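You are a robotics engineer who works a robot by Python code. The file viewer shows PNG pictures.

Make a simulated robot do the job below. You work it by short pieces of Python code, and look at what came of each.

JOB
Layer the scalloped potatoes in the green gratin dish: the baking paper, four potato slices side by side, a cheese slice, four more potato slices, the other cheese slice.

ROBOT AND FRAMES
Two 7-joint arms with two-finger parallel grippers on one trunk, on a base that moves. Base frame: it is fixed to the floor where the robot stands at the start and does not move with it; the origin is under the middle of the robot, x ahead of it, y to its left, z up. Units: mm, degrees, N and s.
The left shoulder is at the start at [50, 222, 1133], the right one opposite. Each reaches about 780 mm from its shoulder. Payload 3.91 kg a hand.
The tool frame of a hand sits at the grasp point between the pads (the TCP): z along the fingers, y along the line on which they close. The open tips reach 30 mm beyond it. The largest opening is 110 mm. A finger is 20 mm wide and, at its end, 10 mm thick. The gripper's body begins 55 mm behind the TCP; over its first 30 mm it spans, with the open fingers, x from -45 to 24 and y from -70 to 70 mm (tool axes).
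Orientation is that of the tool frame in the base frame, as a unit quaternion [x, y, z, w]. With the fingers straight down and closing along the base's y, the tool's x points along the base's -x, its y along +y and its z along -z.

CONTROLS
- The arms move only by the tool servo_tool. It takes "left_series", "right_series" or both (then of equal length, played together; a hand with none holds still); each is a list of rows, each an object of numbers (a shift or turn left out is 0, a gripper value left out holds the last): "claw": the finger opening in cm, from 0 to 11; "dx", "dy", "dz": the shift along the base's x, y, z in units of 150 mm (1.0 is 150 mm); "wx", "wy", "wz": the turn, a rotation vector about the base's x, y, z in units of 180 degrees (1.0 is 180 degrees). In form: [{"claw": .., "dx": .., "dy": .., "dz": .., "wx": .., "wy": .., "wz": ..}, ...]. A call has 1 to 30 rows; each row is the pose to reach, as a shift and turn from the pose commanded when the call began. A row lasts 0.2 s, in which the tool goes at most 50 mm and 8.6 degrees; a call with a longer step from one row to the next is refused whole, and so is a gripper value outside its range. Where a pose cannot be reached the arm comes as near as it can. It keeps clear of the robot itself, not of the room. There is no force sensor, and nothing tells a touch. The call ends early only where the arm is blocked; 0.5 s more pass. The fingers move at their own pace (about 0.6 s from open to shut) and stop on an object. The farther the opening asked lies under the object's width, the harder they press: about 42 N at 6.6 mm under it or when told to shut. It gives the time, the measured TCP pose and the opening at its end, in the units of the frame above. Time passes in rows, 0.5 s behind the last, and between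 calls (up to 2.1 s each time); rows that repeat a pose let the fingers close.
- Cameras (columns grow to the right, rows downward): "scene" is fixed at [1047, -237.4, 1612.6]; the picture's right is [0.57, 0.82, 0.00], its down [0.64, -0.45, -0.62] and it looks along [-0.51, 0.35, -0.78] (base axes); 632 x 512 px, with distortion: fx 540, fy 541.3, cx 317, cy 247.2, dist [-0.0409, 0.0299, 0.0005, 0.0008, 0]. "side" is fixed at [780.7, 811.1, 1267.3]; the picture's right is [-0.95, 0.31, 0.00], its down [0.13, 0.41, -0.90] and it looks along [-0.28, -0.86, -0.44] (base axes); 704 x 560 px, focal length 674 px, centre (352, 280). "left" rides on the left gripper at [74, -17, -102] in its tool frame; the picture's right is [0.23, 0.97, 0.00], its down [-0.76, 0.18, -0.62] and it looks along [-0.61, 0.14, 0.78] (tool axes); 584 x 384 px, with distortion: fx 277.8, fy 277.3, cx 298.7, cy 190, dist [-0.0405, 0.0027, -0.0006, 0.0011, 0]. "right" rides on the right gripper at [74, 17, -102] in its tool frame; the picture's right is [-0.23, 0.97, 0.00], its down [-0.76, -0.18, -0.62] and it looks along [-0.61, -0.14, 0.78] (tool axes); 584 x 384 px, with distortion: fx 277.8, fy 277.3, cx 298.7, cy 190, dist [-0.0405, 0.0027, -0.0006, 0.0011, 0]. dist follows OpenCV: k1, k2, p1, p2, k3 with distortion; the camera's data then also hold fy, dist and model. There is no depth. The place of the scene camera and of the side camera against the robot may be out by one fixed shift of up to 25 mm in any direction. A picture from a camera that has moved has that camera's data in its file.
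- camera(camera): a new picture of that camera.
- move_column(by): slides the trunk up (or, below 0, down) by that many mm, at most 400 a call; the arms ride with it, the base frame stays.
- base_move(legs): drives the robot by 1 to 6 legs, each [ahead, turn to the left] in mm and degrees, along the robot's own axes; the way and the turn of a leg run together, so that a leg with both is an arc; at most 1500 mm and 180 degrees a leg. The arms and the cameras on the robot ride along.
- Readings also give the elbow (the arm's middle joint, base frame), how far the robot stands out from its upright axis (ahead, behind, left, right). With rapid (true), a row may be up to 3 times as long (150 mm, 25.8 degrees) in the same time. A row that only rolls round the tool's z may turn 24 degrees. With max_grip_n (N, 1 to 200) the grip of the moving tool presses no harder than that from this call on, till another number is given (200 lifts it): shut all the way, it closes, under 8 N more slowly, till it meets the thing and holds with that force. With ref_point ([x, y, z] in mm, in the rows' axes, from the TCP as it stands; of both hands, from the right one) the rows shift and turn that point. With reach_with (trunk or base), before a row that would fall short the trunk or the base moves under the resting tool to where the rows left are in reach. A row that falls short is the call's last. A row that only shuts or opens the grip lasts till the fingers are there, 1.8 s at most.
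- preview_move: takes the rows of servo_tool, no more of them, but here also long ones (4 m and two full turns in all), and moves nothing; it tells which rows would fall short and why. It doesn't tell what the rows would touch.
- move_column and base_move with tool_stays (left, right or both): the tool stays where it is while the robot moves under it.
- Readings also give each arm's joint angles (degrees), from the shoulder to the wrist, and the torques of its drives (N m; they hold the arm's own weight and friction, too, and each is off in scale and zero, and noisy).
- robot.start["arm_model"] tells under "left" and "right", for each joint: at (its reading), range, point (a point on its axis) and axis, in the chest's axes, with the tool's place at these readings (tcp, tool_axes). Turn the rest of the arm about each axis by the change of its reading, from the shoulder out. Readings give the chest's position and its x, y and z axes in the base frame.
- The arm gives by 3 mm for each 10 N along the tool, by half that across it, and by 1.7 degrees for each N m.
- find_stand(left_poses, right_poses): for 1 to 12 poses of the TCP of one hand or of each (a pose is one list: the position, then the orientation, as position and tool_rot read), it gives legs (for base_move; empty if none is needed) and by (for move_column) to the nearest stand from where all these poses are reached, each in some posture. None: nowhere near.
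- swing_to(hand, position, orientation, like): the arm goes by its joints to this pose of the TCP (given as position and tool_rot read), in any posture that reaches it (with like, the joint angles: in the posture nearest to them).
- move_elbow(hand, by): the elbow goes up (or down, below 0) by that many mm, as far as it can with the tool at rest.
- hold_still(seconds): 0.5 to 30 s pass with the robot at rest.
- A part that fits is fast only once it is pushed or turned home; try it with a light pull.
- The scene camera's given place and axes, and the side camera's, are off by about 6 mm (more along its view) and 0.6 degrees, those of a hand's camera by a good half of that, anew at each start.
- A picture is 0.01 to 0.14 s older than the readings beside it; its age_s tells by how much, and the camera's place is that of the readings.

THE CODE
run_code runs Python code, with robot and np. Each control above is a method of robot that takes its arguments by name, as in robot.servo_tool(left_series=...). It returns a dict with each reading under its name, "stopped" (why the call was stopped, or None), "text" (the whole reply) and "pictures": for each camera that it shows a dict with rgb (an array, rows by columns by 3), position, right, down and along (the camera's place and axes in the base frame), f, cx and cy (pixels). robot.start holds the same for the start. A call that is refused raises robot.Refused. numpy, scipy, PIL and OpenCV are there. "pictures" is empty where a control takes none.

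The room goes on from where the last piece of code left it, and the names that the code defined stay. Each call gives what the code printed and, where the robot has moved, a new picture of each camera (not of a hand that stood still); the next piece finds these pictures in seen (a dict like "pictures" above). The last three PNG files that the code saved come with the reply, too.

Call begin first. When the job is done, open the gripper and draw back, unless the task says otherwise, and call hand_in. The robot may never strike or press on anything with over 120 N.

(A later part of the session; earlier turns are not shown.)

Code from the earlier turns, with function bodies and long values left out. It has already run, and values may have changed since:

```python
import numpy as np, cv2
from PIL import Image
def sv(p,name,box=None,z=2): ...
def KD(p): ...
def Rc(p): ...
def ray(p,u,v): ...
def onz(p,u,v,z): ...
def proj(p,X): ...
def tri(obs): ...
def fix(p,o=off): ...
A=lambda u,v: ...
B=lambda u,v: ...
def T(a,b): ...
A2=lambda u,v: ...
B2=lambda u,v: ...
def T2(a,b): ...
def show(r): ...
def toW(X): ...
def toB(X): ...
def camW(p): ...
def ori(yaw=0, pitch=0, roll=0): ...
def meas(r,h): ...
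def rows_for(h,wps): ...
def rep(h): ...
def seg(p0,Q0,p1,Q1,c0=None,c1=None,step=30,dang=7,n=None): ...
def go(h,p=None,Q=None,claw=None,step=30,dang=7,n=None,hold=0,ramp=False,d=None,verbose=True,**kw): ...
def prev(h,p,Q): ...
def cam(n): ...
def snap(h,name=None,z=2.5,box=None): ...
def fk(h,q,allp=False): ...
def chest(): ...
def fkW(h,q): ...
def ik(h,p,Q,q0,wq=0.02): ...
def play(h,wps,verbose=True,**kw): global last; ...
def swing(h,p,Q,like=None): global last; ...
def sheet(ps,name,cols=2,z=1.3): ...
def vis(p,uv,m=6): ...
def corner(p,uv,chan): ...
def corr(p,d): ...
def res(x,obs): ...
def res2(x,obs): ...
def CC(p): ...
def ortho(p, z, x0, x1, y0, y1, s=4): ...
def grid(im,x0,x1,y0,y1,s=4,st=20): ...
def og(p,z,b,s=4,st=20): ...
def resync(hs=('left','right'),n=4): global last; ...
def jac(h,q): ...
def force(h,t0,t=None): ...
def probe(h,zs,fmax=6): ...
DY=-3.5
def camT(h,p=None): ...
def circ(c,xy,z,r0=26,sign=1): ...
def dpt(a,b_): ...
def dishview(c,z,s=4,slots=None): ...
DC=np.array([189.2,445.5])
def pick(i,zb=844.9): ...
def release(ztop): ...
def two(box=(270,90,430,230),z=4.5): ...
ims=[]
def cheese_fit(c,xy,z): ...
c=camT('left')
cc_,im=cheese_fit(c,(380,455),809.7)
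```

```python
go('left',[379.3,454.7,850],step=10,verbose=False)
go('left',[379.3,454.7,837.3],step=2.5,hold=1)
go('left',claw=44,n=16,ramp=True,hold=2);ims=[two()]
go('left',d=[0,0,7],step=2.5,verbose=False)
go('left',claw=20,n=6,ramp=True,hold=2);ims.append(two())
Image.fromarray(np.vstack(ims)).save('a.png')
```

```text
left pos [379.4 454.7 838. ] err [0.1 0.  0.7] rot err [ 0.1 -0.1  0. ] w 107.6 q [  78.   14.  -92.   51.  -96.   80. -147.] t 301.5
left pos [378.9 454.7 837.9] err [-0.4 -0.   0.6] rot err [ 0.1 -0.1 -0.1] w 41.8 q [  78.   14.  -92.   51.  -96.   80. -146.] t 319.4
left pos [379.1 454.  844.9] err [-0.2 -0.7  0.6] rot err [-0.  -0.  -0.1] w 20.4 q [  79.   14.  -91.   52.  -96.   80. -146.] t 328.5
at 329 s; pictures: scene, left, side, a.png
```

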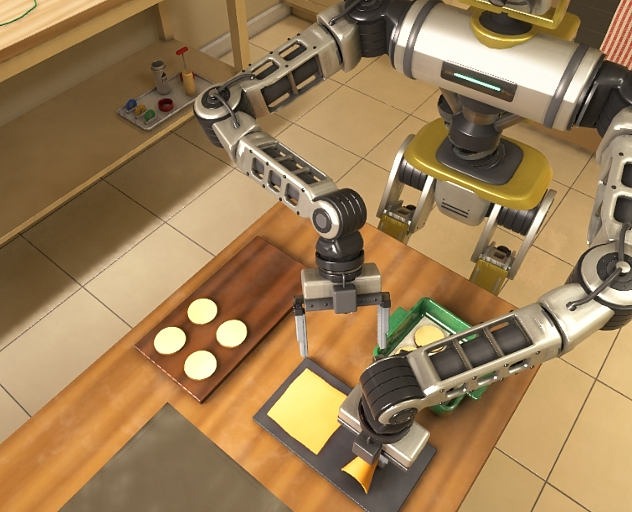

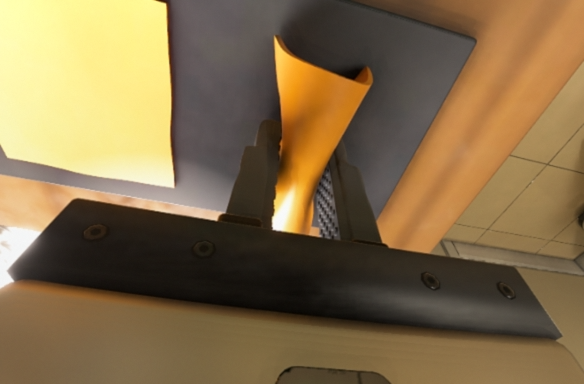

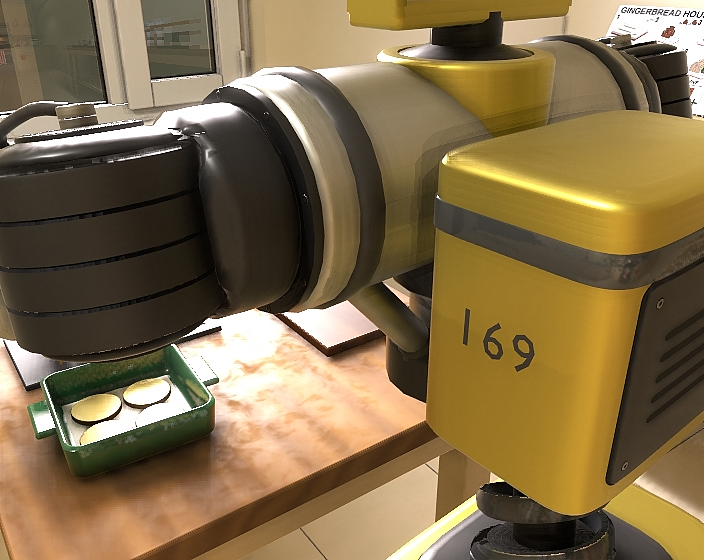

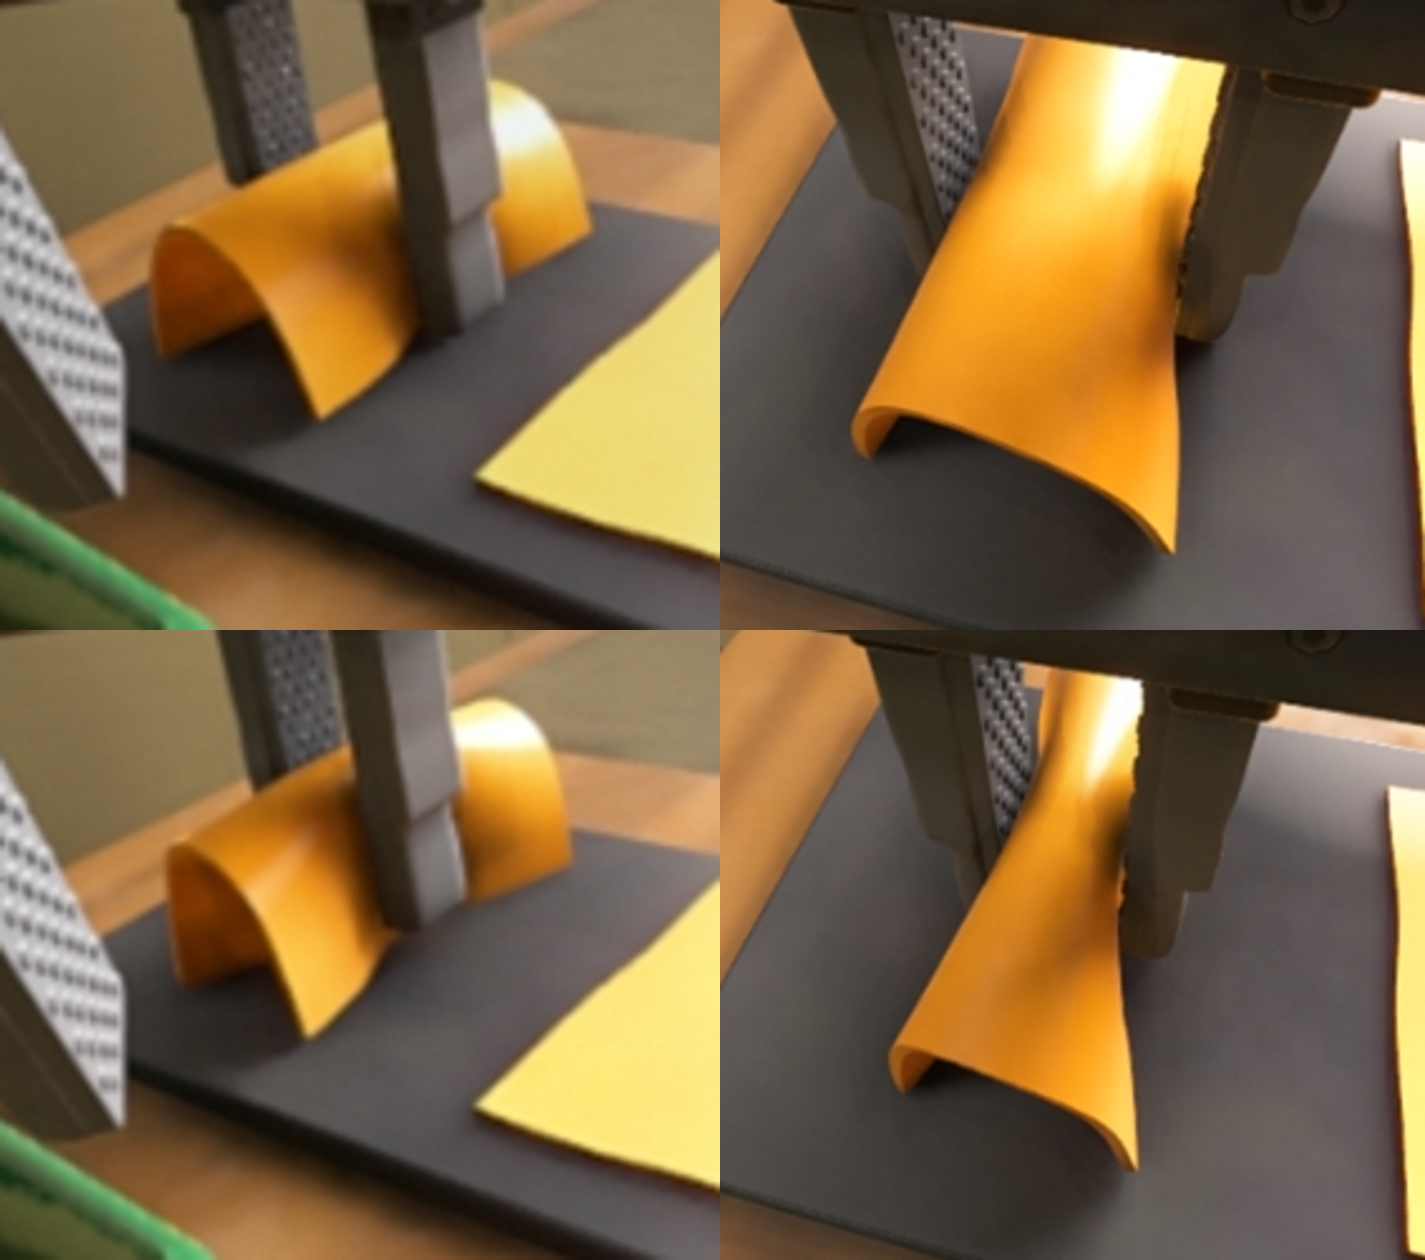

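```python
go('left',d=[0,0,12],step=2);ims=[two()];cA=camT('left')
last=robot.hold_still(seconds=4);ims.append(two());cB=camT('left')
Image.fromarray(np.vstack(ims)).save('a.png')
```

```text
left pos [379.5 455.3 858.2] err [0.2 0.6 1.9] rot err [-0.  -0.  -0.1] w 20.4 q [  80.   15.  -91.   53.  -96.   81. -146.] t 330.0
at 334 s; pictures: scene, left, side, a.png
```

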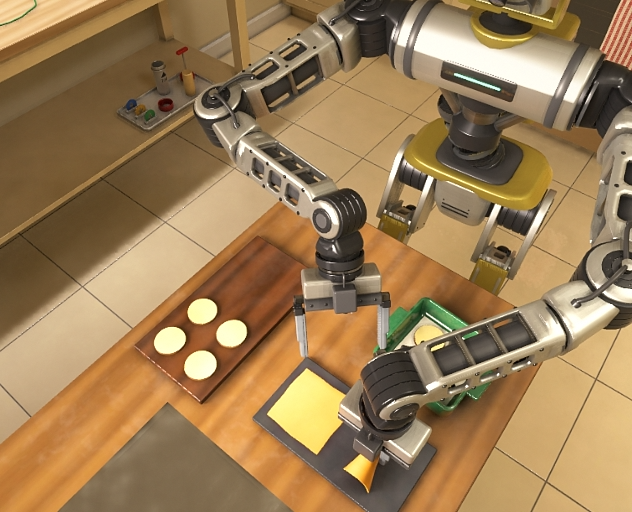

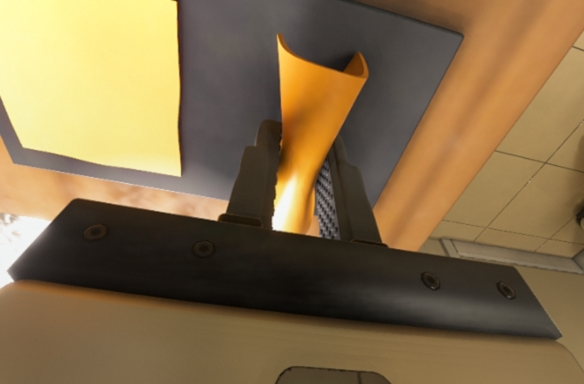

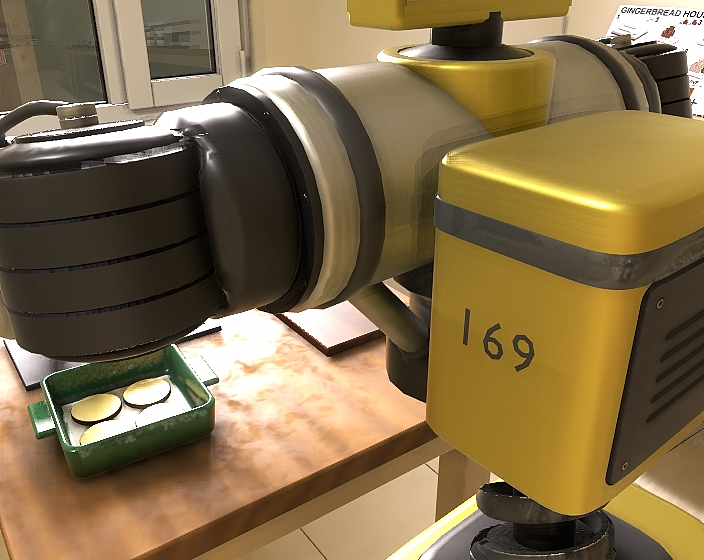

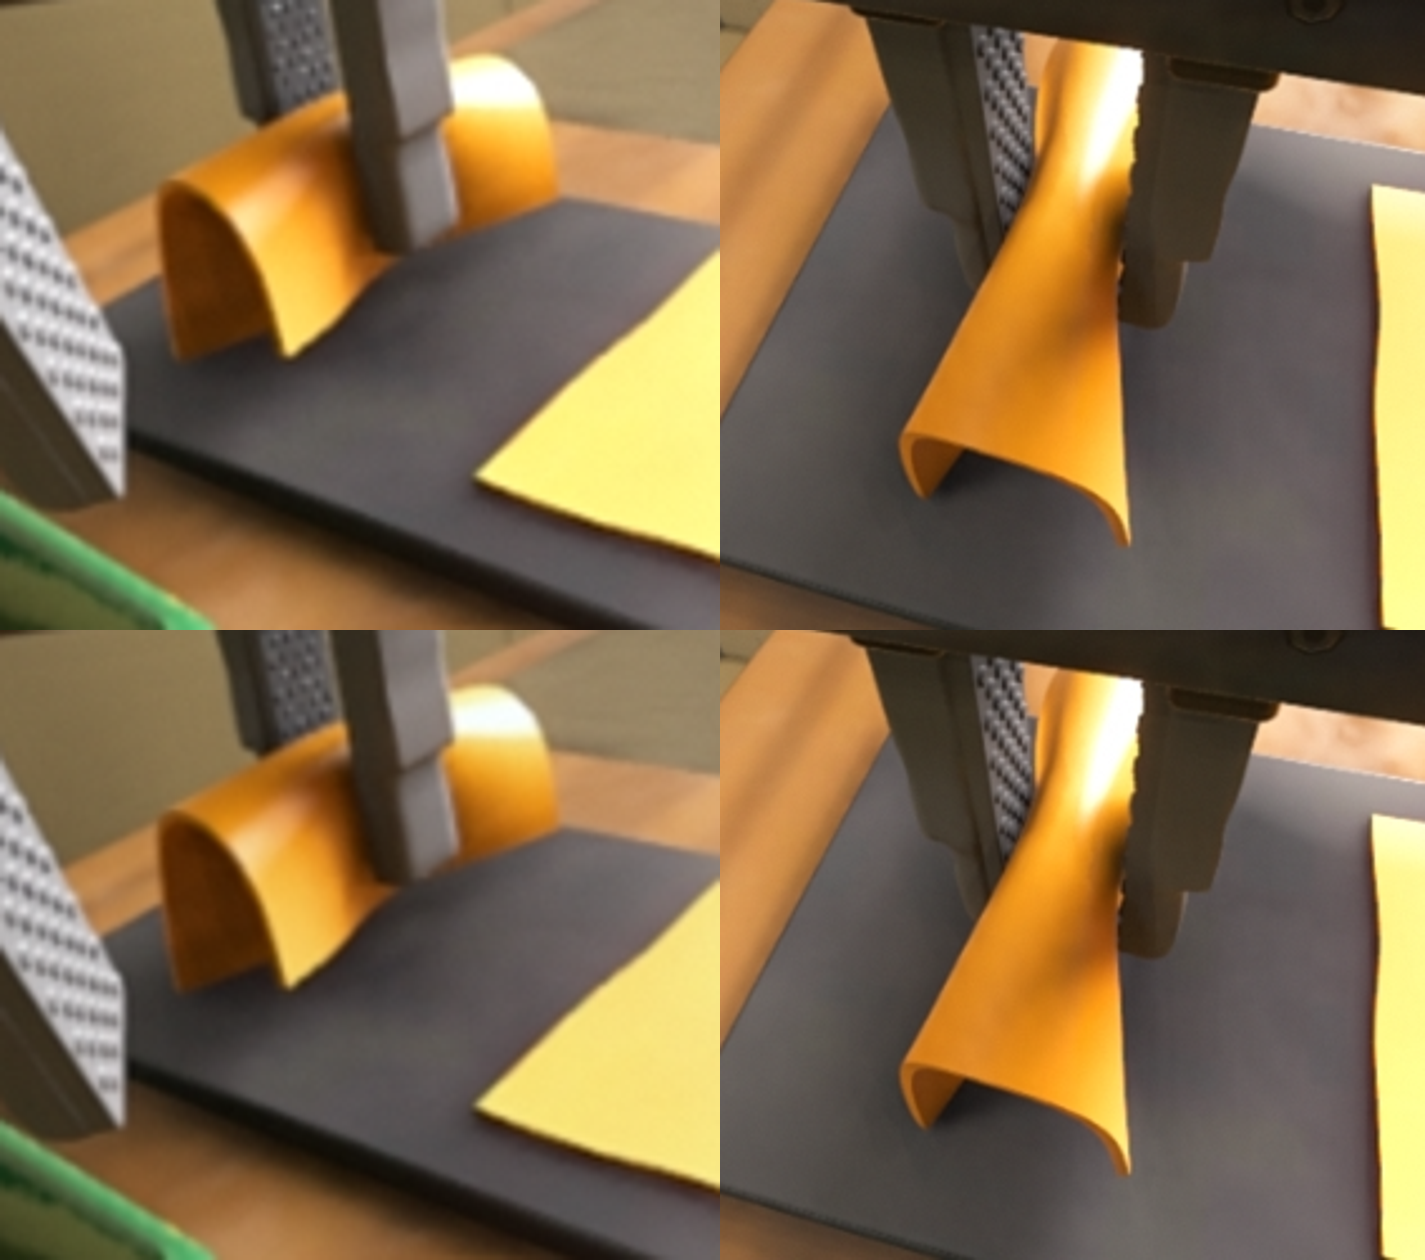

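```python
go('left',claw=15,n=1,hold=1,verbose=False)
go('left',d=[0,0,16],step=3);ims=[two((270,100,430,240))]
last=robot.hold_still(seconds=4);ims.append(two((270,100,430,240)))
Image.fromarray(np.vstack(ims)).save('a.png')
```

```text
left pos [379.9 455.5 873.5] err [0.6 0.8 1.2] rot err [ 0.1 -0.1 -0.1] w 14.6 q [  82.   15.  -90.   54.  -95.   83. -145.] t 336.5
at 341 s; pictures: scene, left, side, a.png
```

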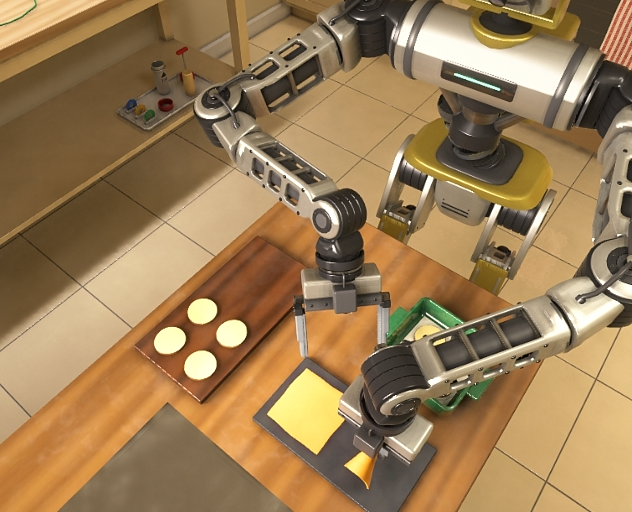

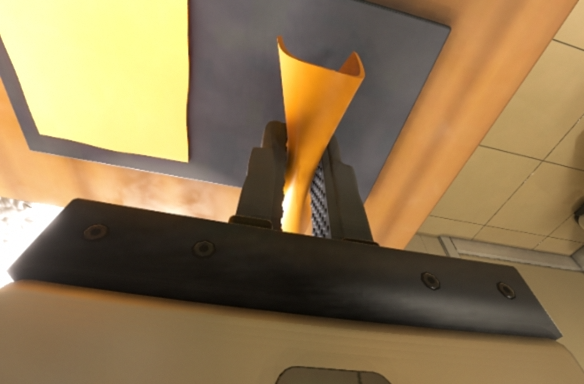

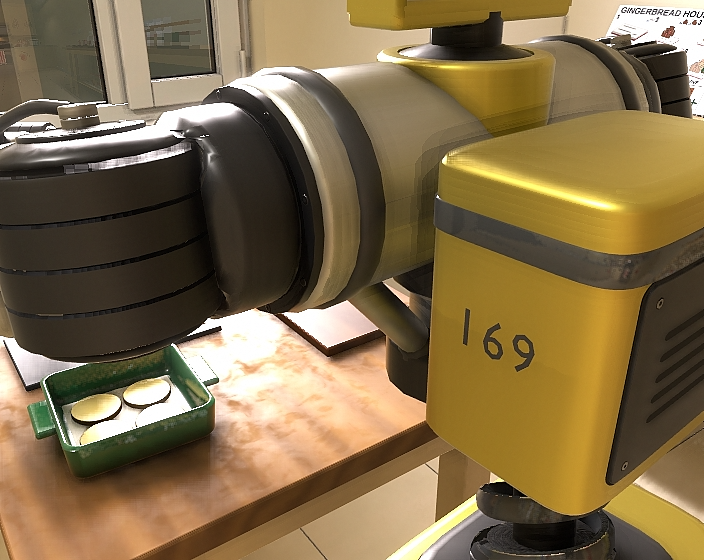

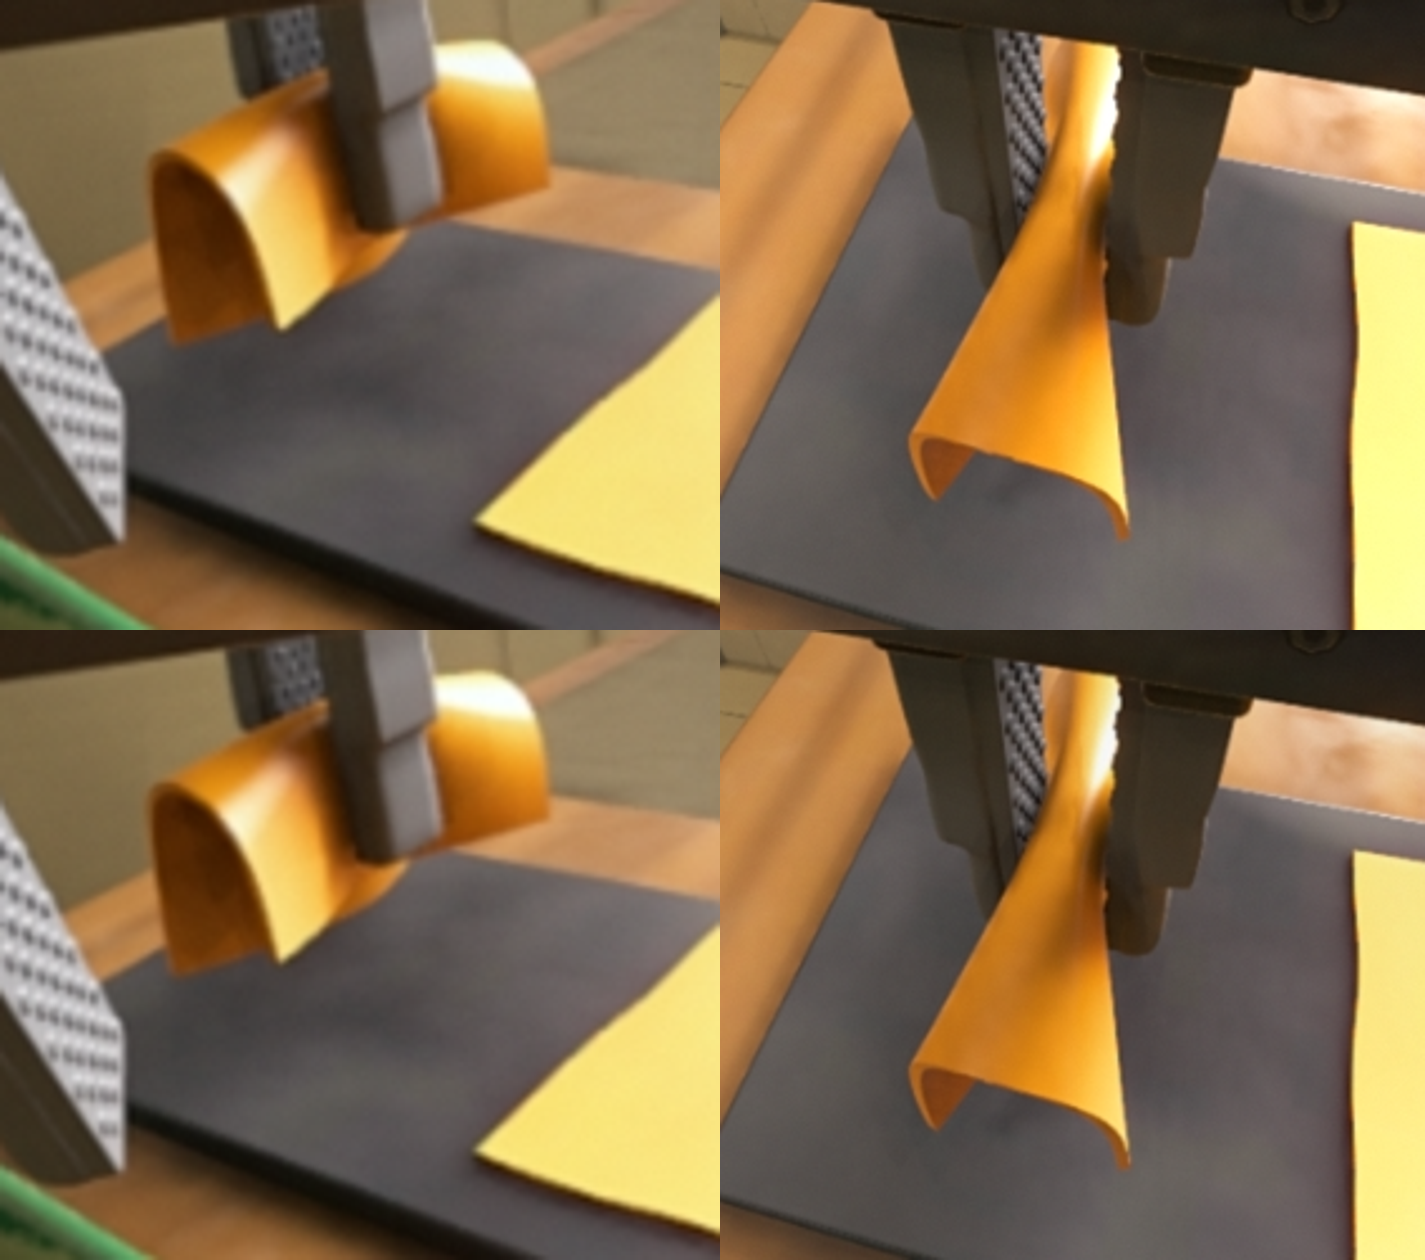

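```python
go('right',[240,270,950],ori(50,20),step=25,verbose=False)
go('right',[160,275,925],ori(68,18),step=25)
go('left',[379.3,454.7,915],step=8,verbose=False)
go('left',[*DC,915],ori(DY),step=14,hold=1)
c=camT('left');Image.fromarray(dishview(c,841.5,4)).save('a.png')
c=camT('right');sv(c,'b.png',(170,20,450,250),4)
```

```text
right pos [162.3 273.  924.6] err [ 2.3 -2.  -0.4] rot err [ 0.  -0.1  0.1] w 109.4 q [  76.   38.  -84.  128. -109.   79. -154.] t 343.0
left pos [188.  445.5 916. ] err [-1.2 -0.   1. ] rot err [-0.2 -0.1 -0.2] w 14.6 q [  83.   39.  -90.  115.  -96.   88. -113.] t 348.0
at 348 s; pictures: scene, right, left, side, a.png, b.png
```

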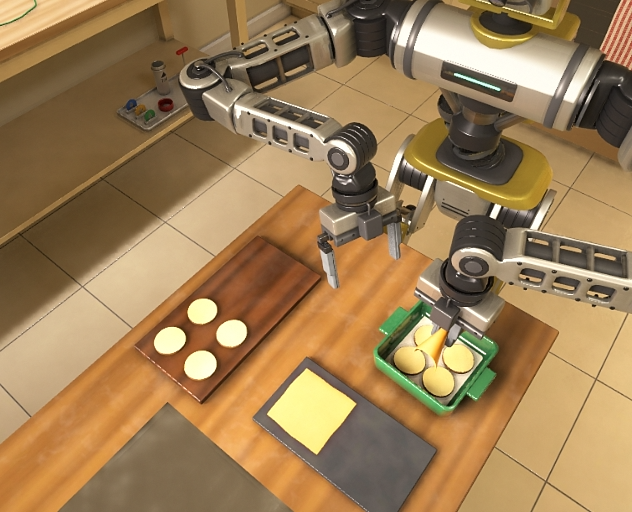

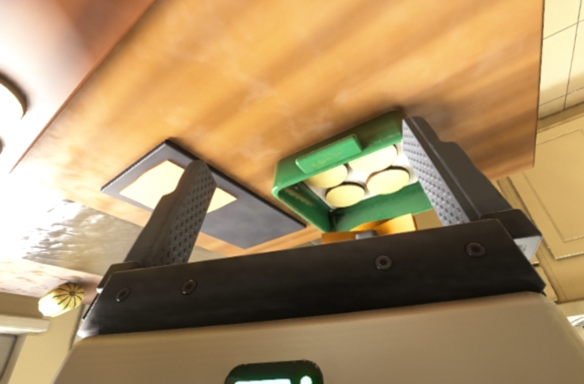

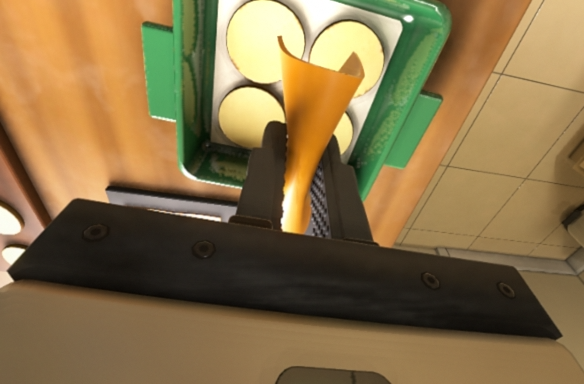

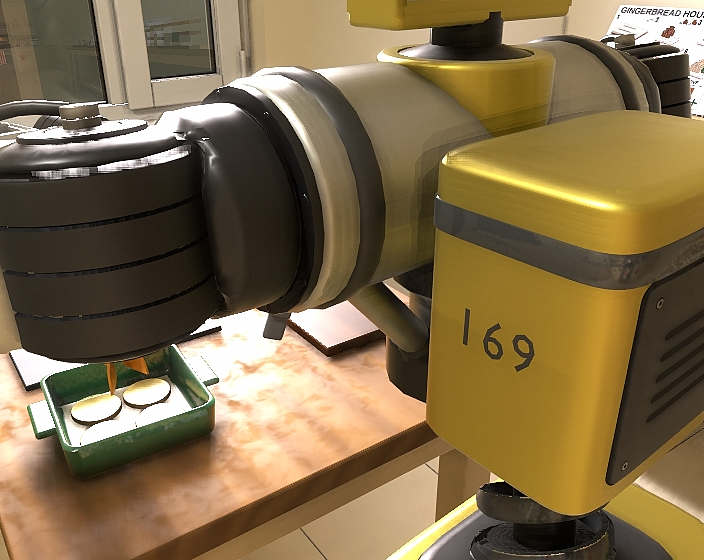

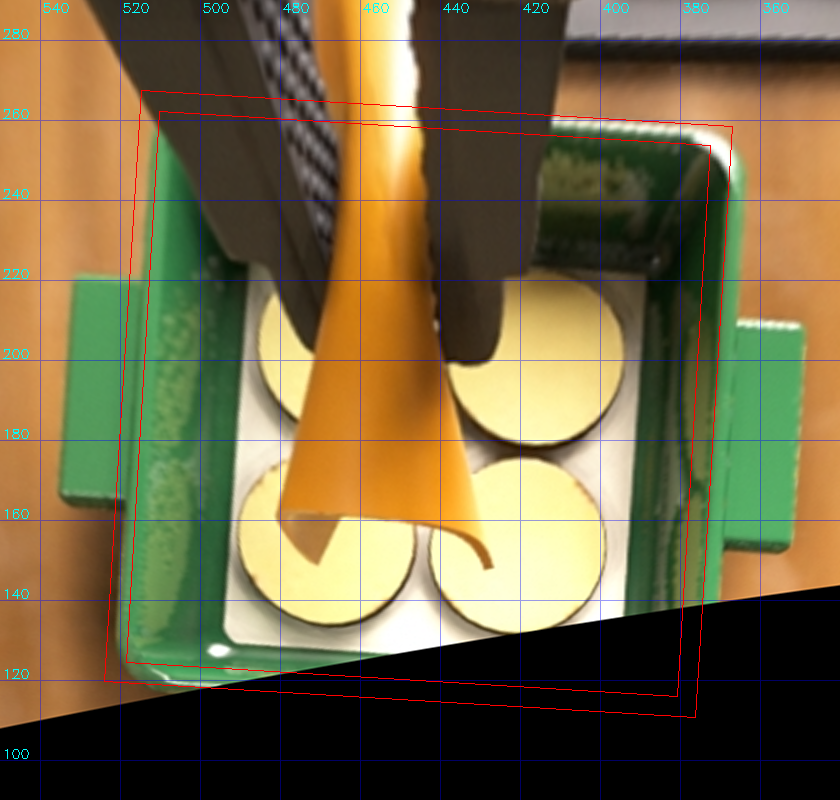

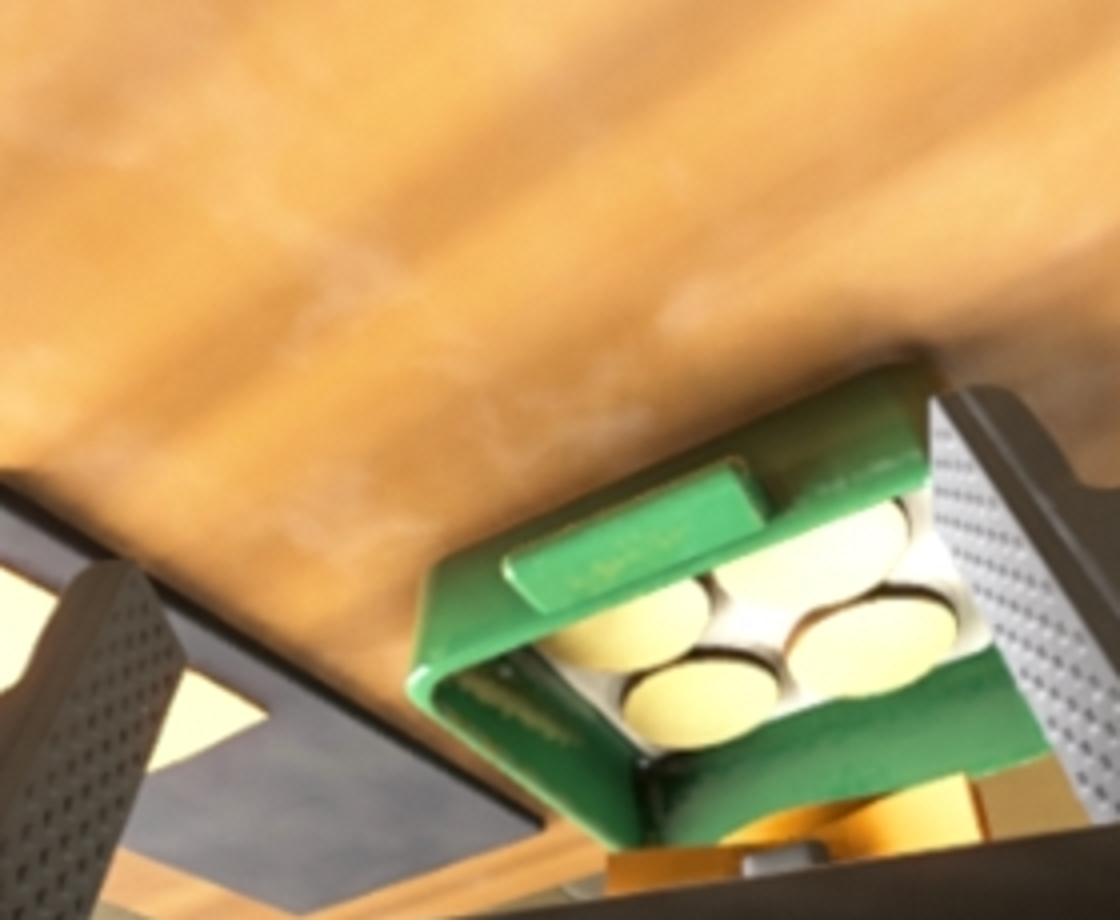

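```python
go('left',[188.7,442.5,862],step=6,hold=1)
go('right',[175,290,925],ori(68,20),step=10,verbose=False)
def three():
    a=two((270,110,430,250));s_=cam('side');sc_=cam('scene')
    b_=np.hstack([np.array(Image.fromarray(s_['rgb']).crop((30,340,220,480)).resize((760,560),Image.BICUBIC)),np.array(Image.fromarray(sc_['rgb']).crop((360,290,510,420)).resize((a.shape[1]-760,560),Image.BICUBIC))])
    return np.vstack([a,b_])
Image.fromarray(three()).save('a.png')
```

```text
left pos [188.4 444.8 862.2] err [-0.3  2.3  0.2] rot err [-0.1 -0.1 -0.2] w 14.6 q [  78.   38.  -94.  112. -103.   83. -113.] t 350.3
at 351 s; pictures: scene, right, left, side, a.png
```

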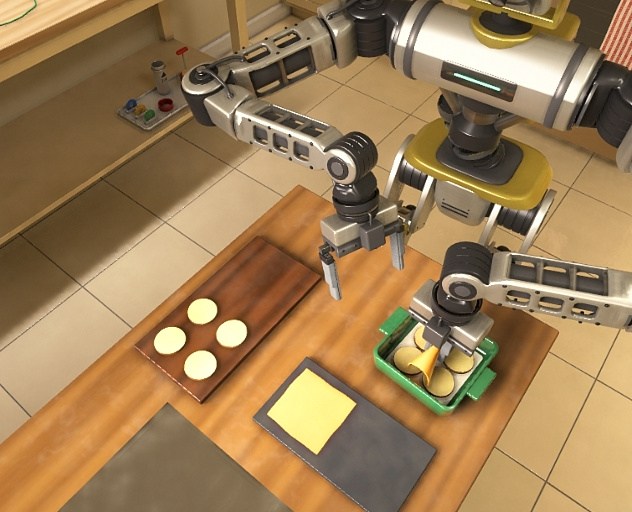

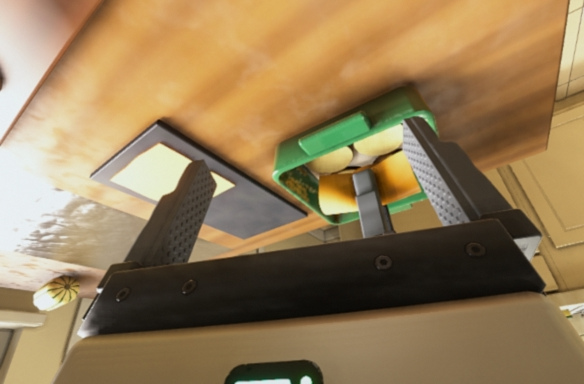

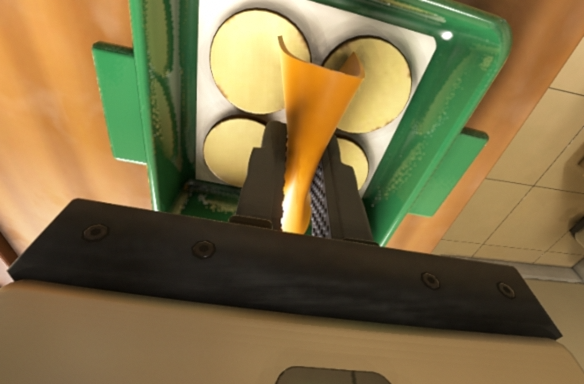

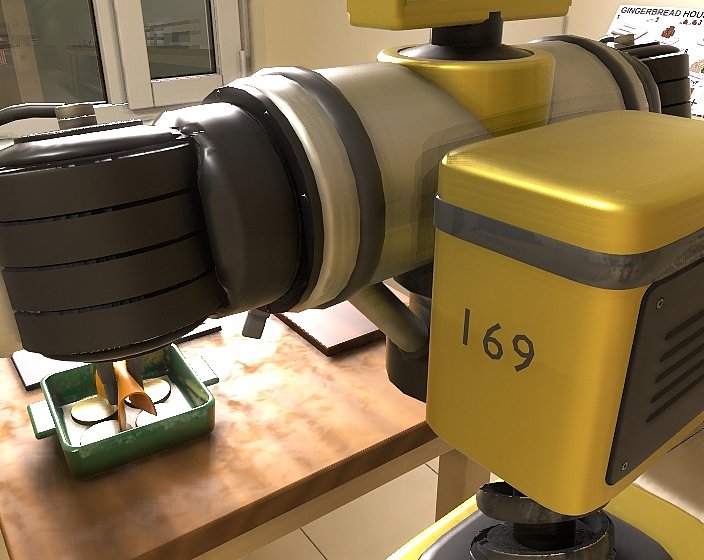

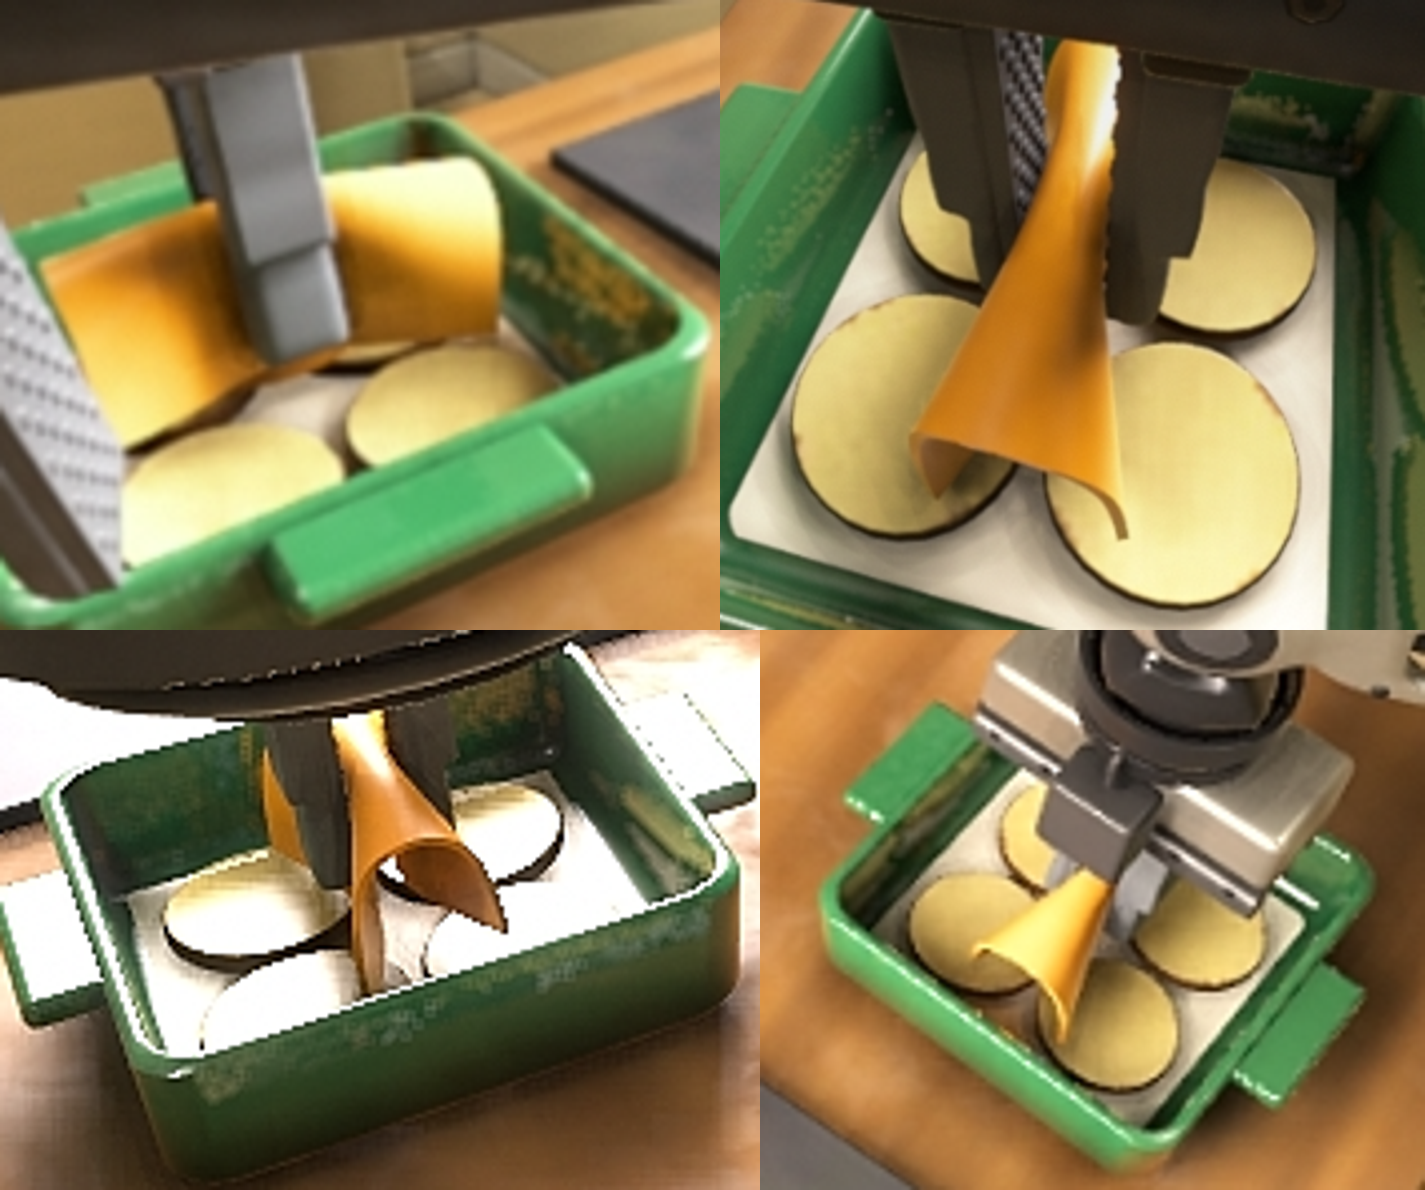

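```python
go('left',[188.7,443,857],step=2,verbose=False)
go('left',claw=34,n=4,ramp=True,hold=1,max_grip_n=200)
i1=three()
go('left',[188.7,443,843.5],step=2.5,hold=1)
i2=three()
Image.fromarray(i1).save('a.png');Image.fromarray(i2).save('b.png')
```

```text
left pos [189.1 442.6 857.1] err [ 0.4 -0.4  0.1] rot err [-0.1 -0.1 -0.2] w 34.5 q [  77.   38.  -94.  112. -104.   83. -113.] t 354.1
left pos [189.1 444.1 845.2] err [0.4 1.1 1.7] rot err [-0.1 -0.1 -0.2] w 34.5 q [  76.   38.  -95.  111. -105.   81. -113.] t 355.8
at 356 s; pictures: scene, left, side, a.png, b.png
```

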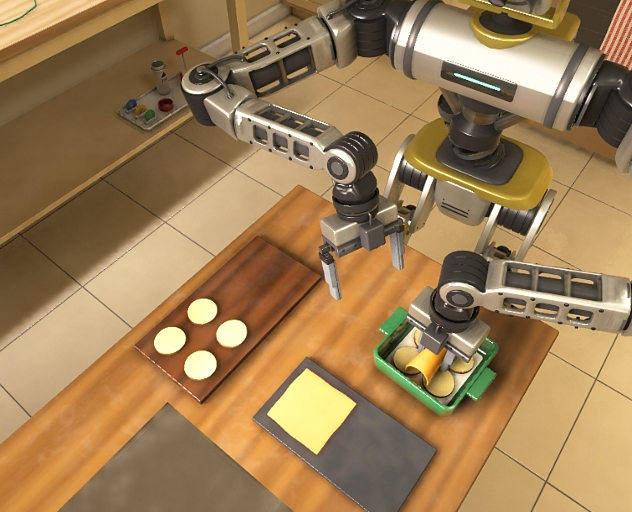

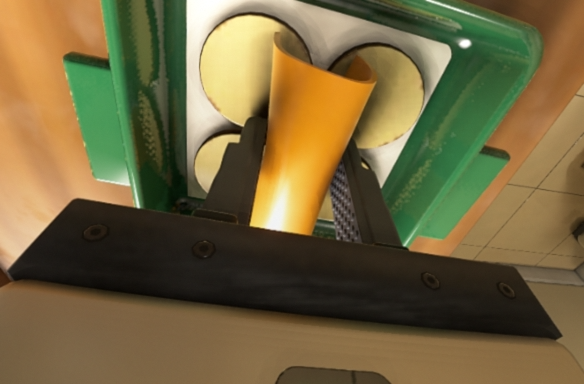

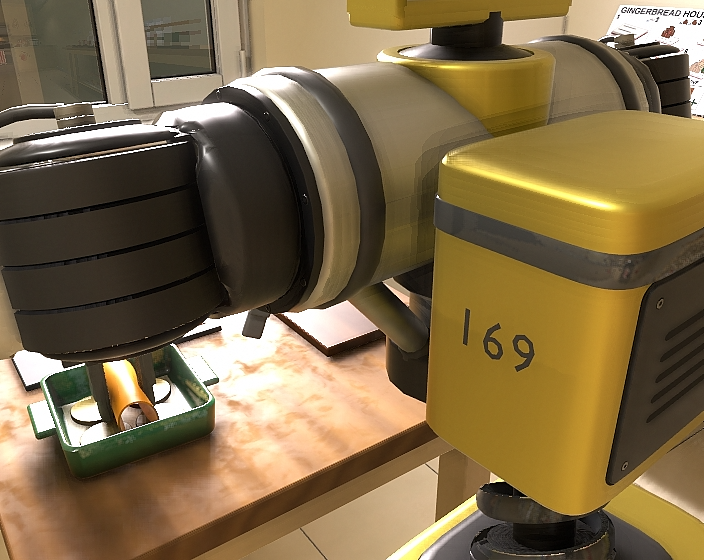

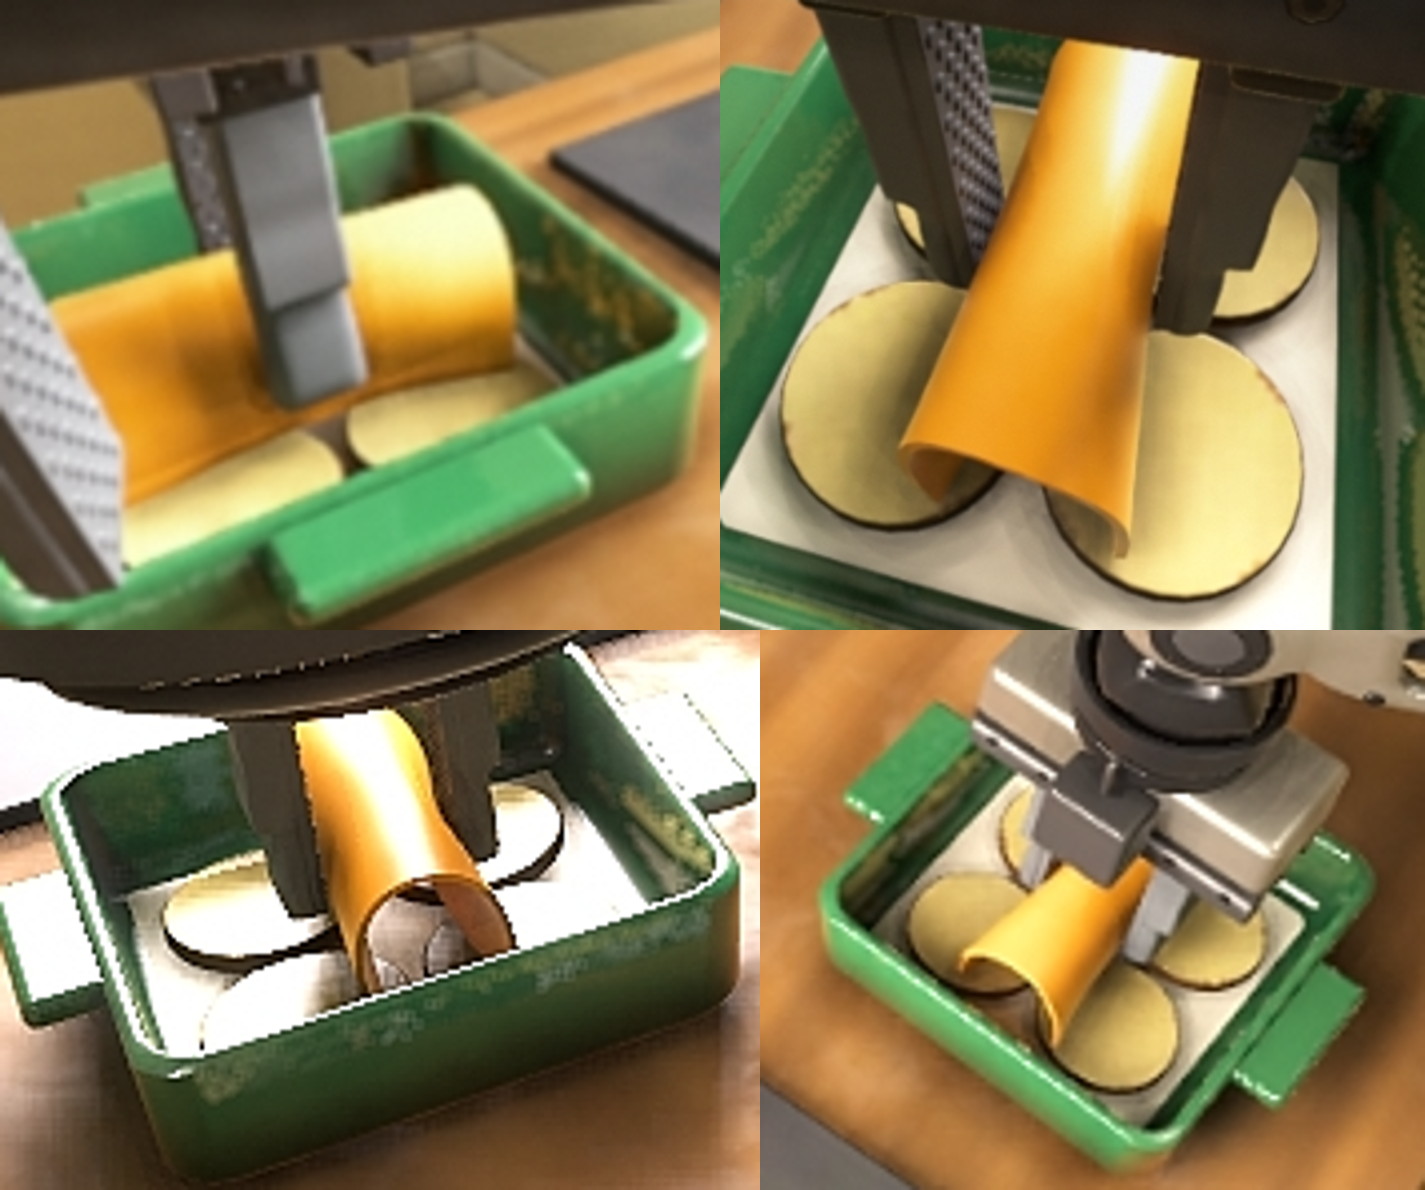

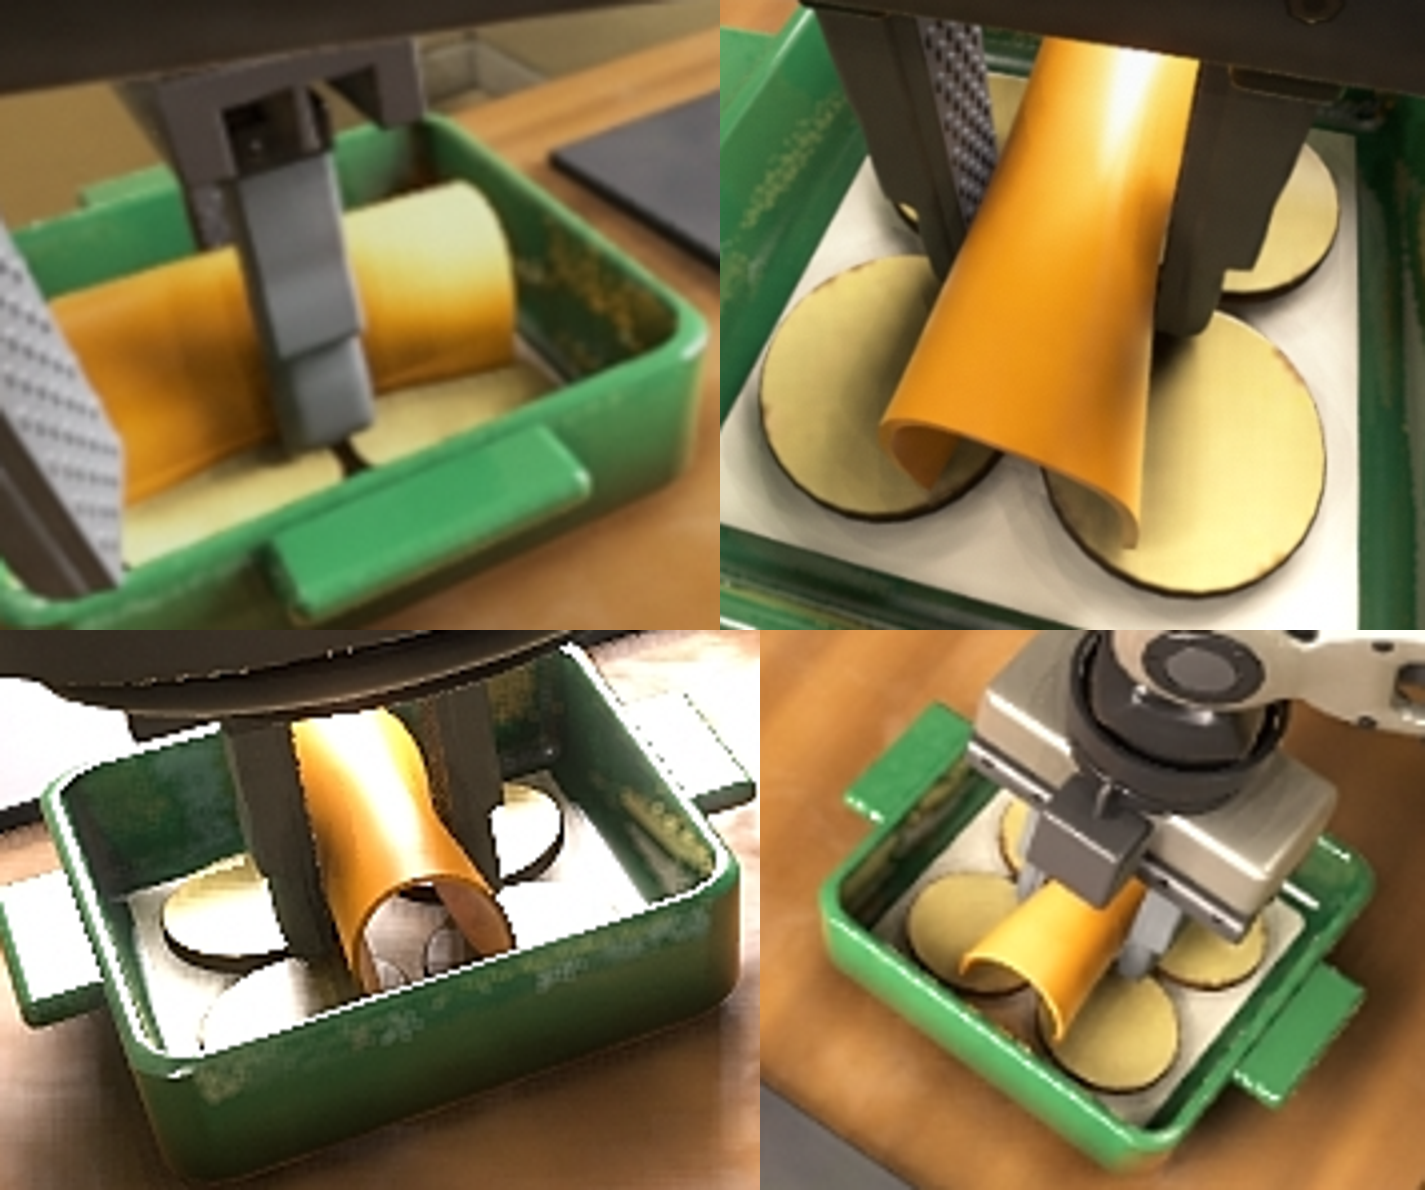

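```python
go('left',claw=50,n=4,ramp=True,hold=3)
Image.fromarray(three()).save('a.png')
```

```text
left pos [189.  444.2 845.1] err [0.3 1.2 1.6] rot err [-0.1 -0.1 -0.2] w 50.4 q [  76.   38.  -95.  111. -105.   81. -113.] t 357.5
at 358 s; pictures: scene, left, side, a.png
```

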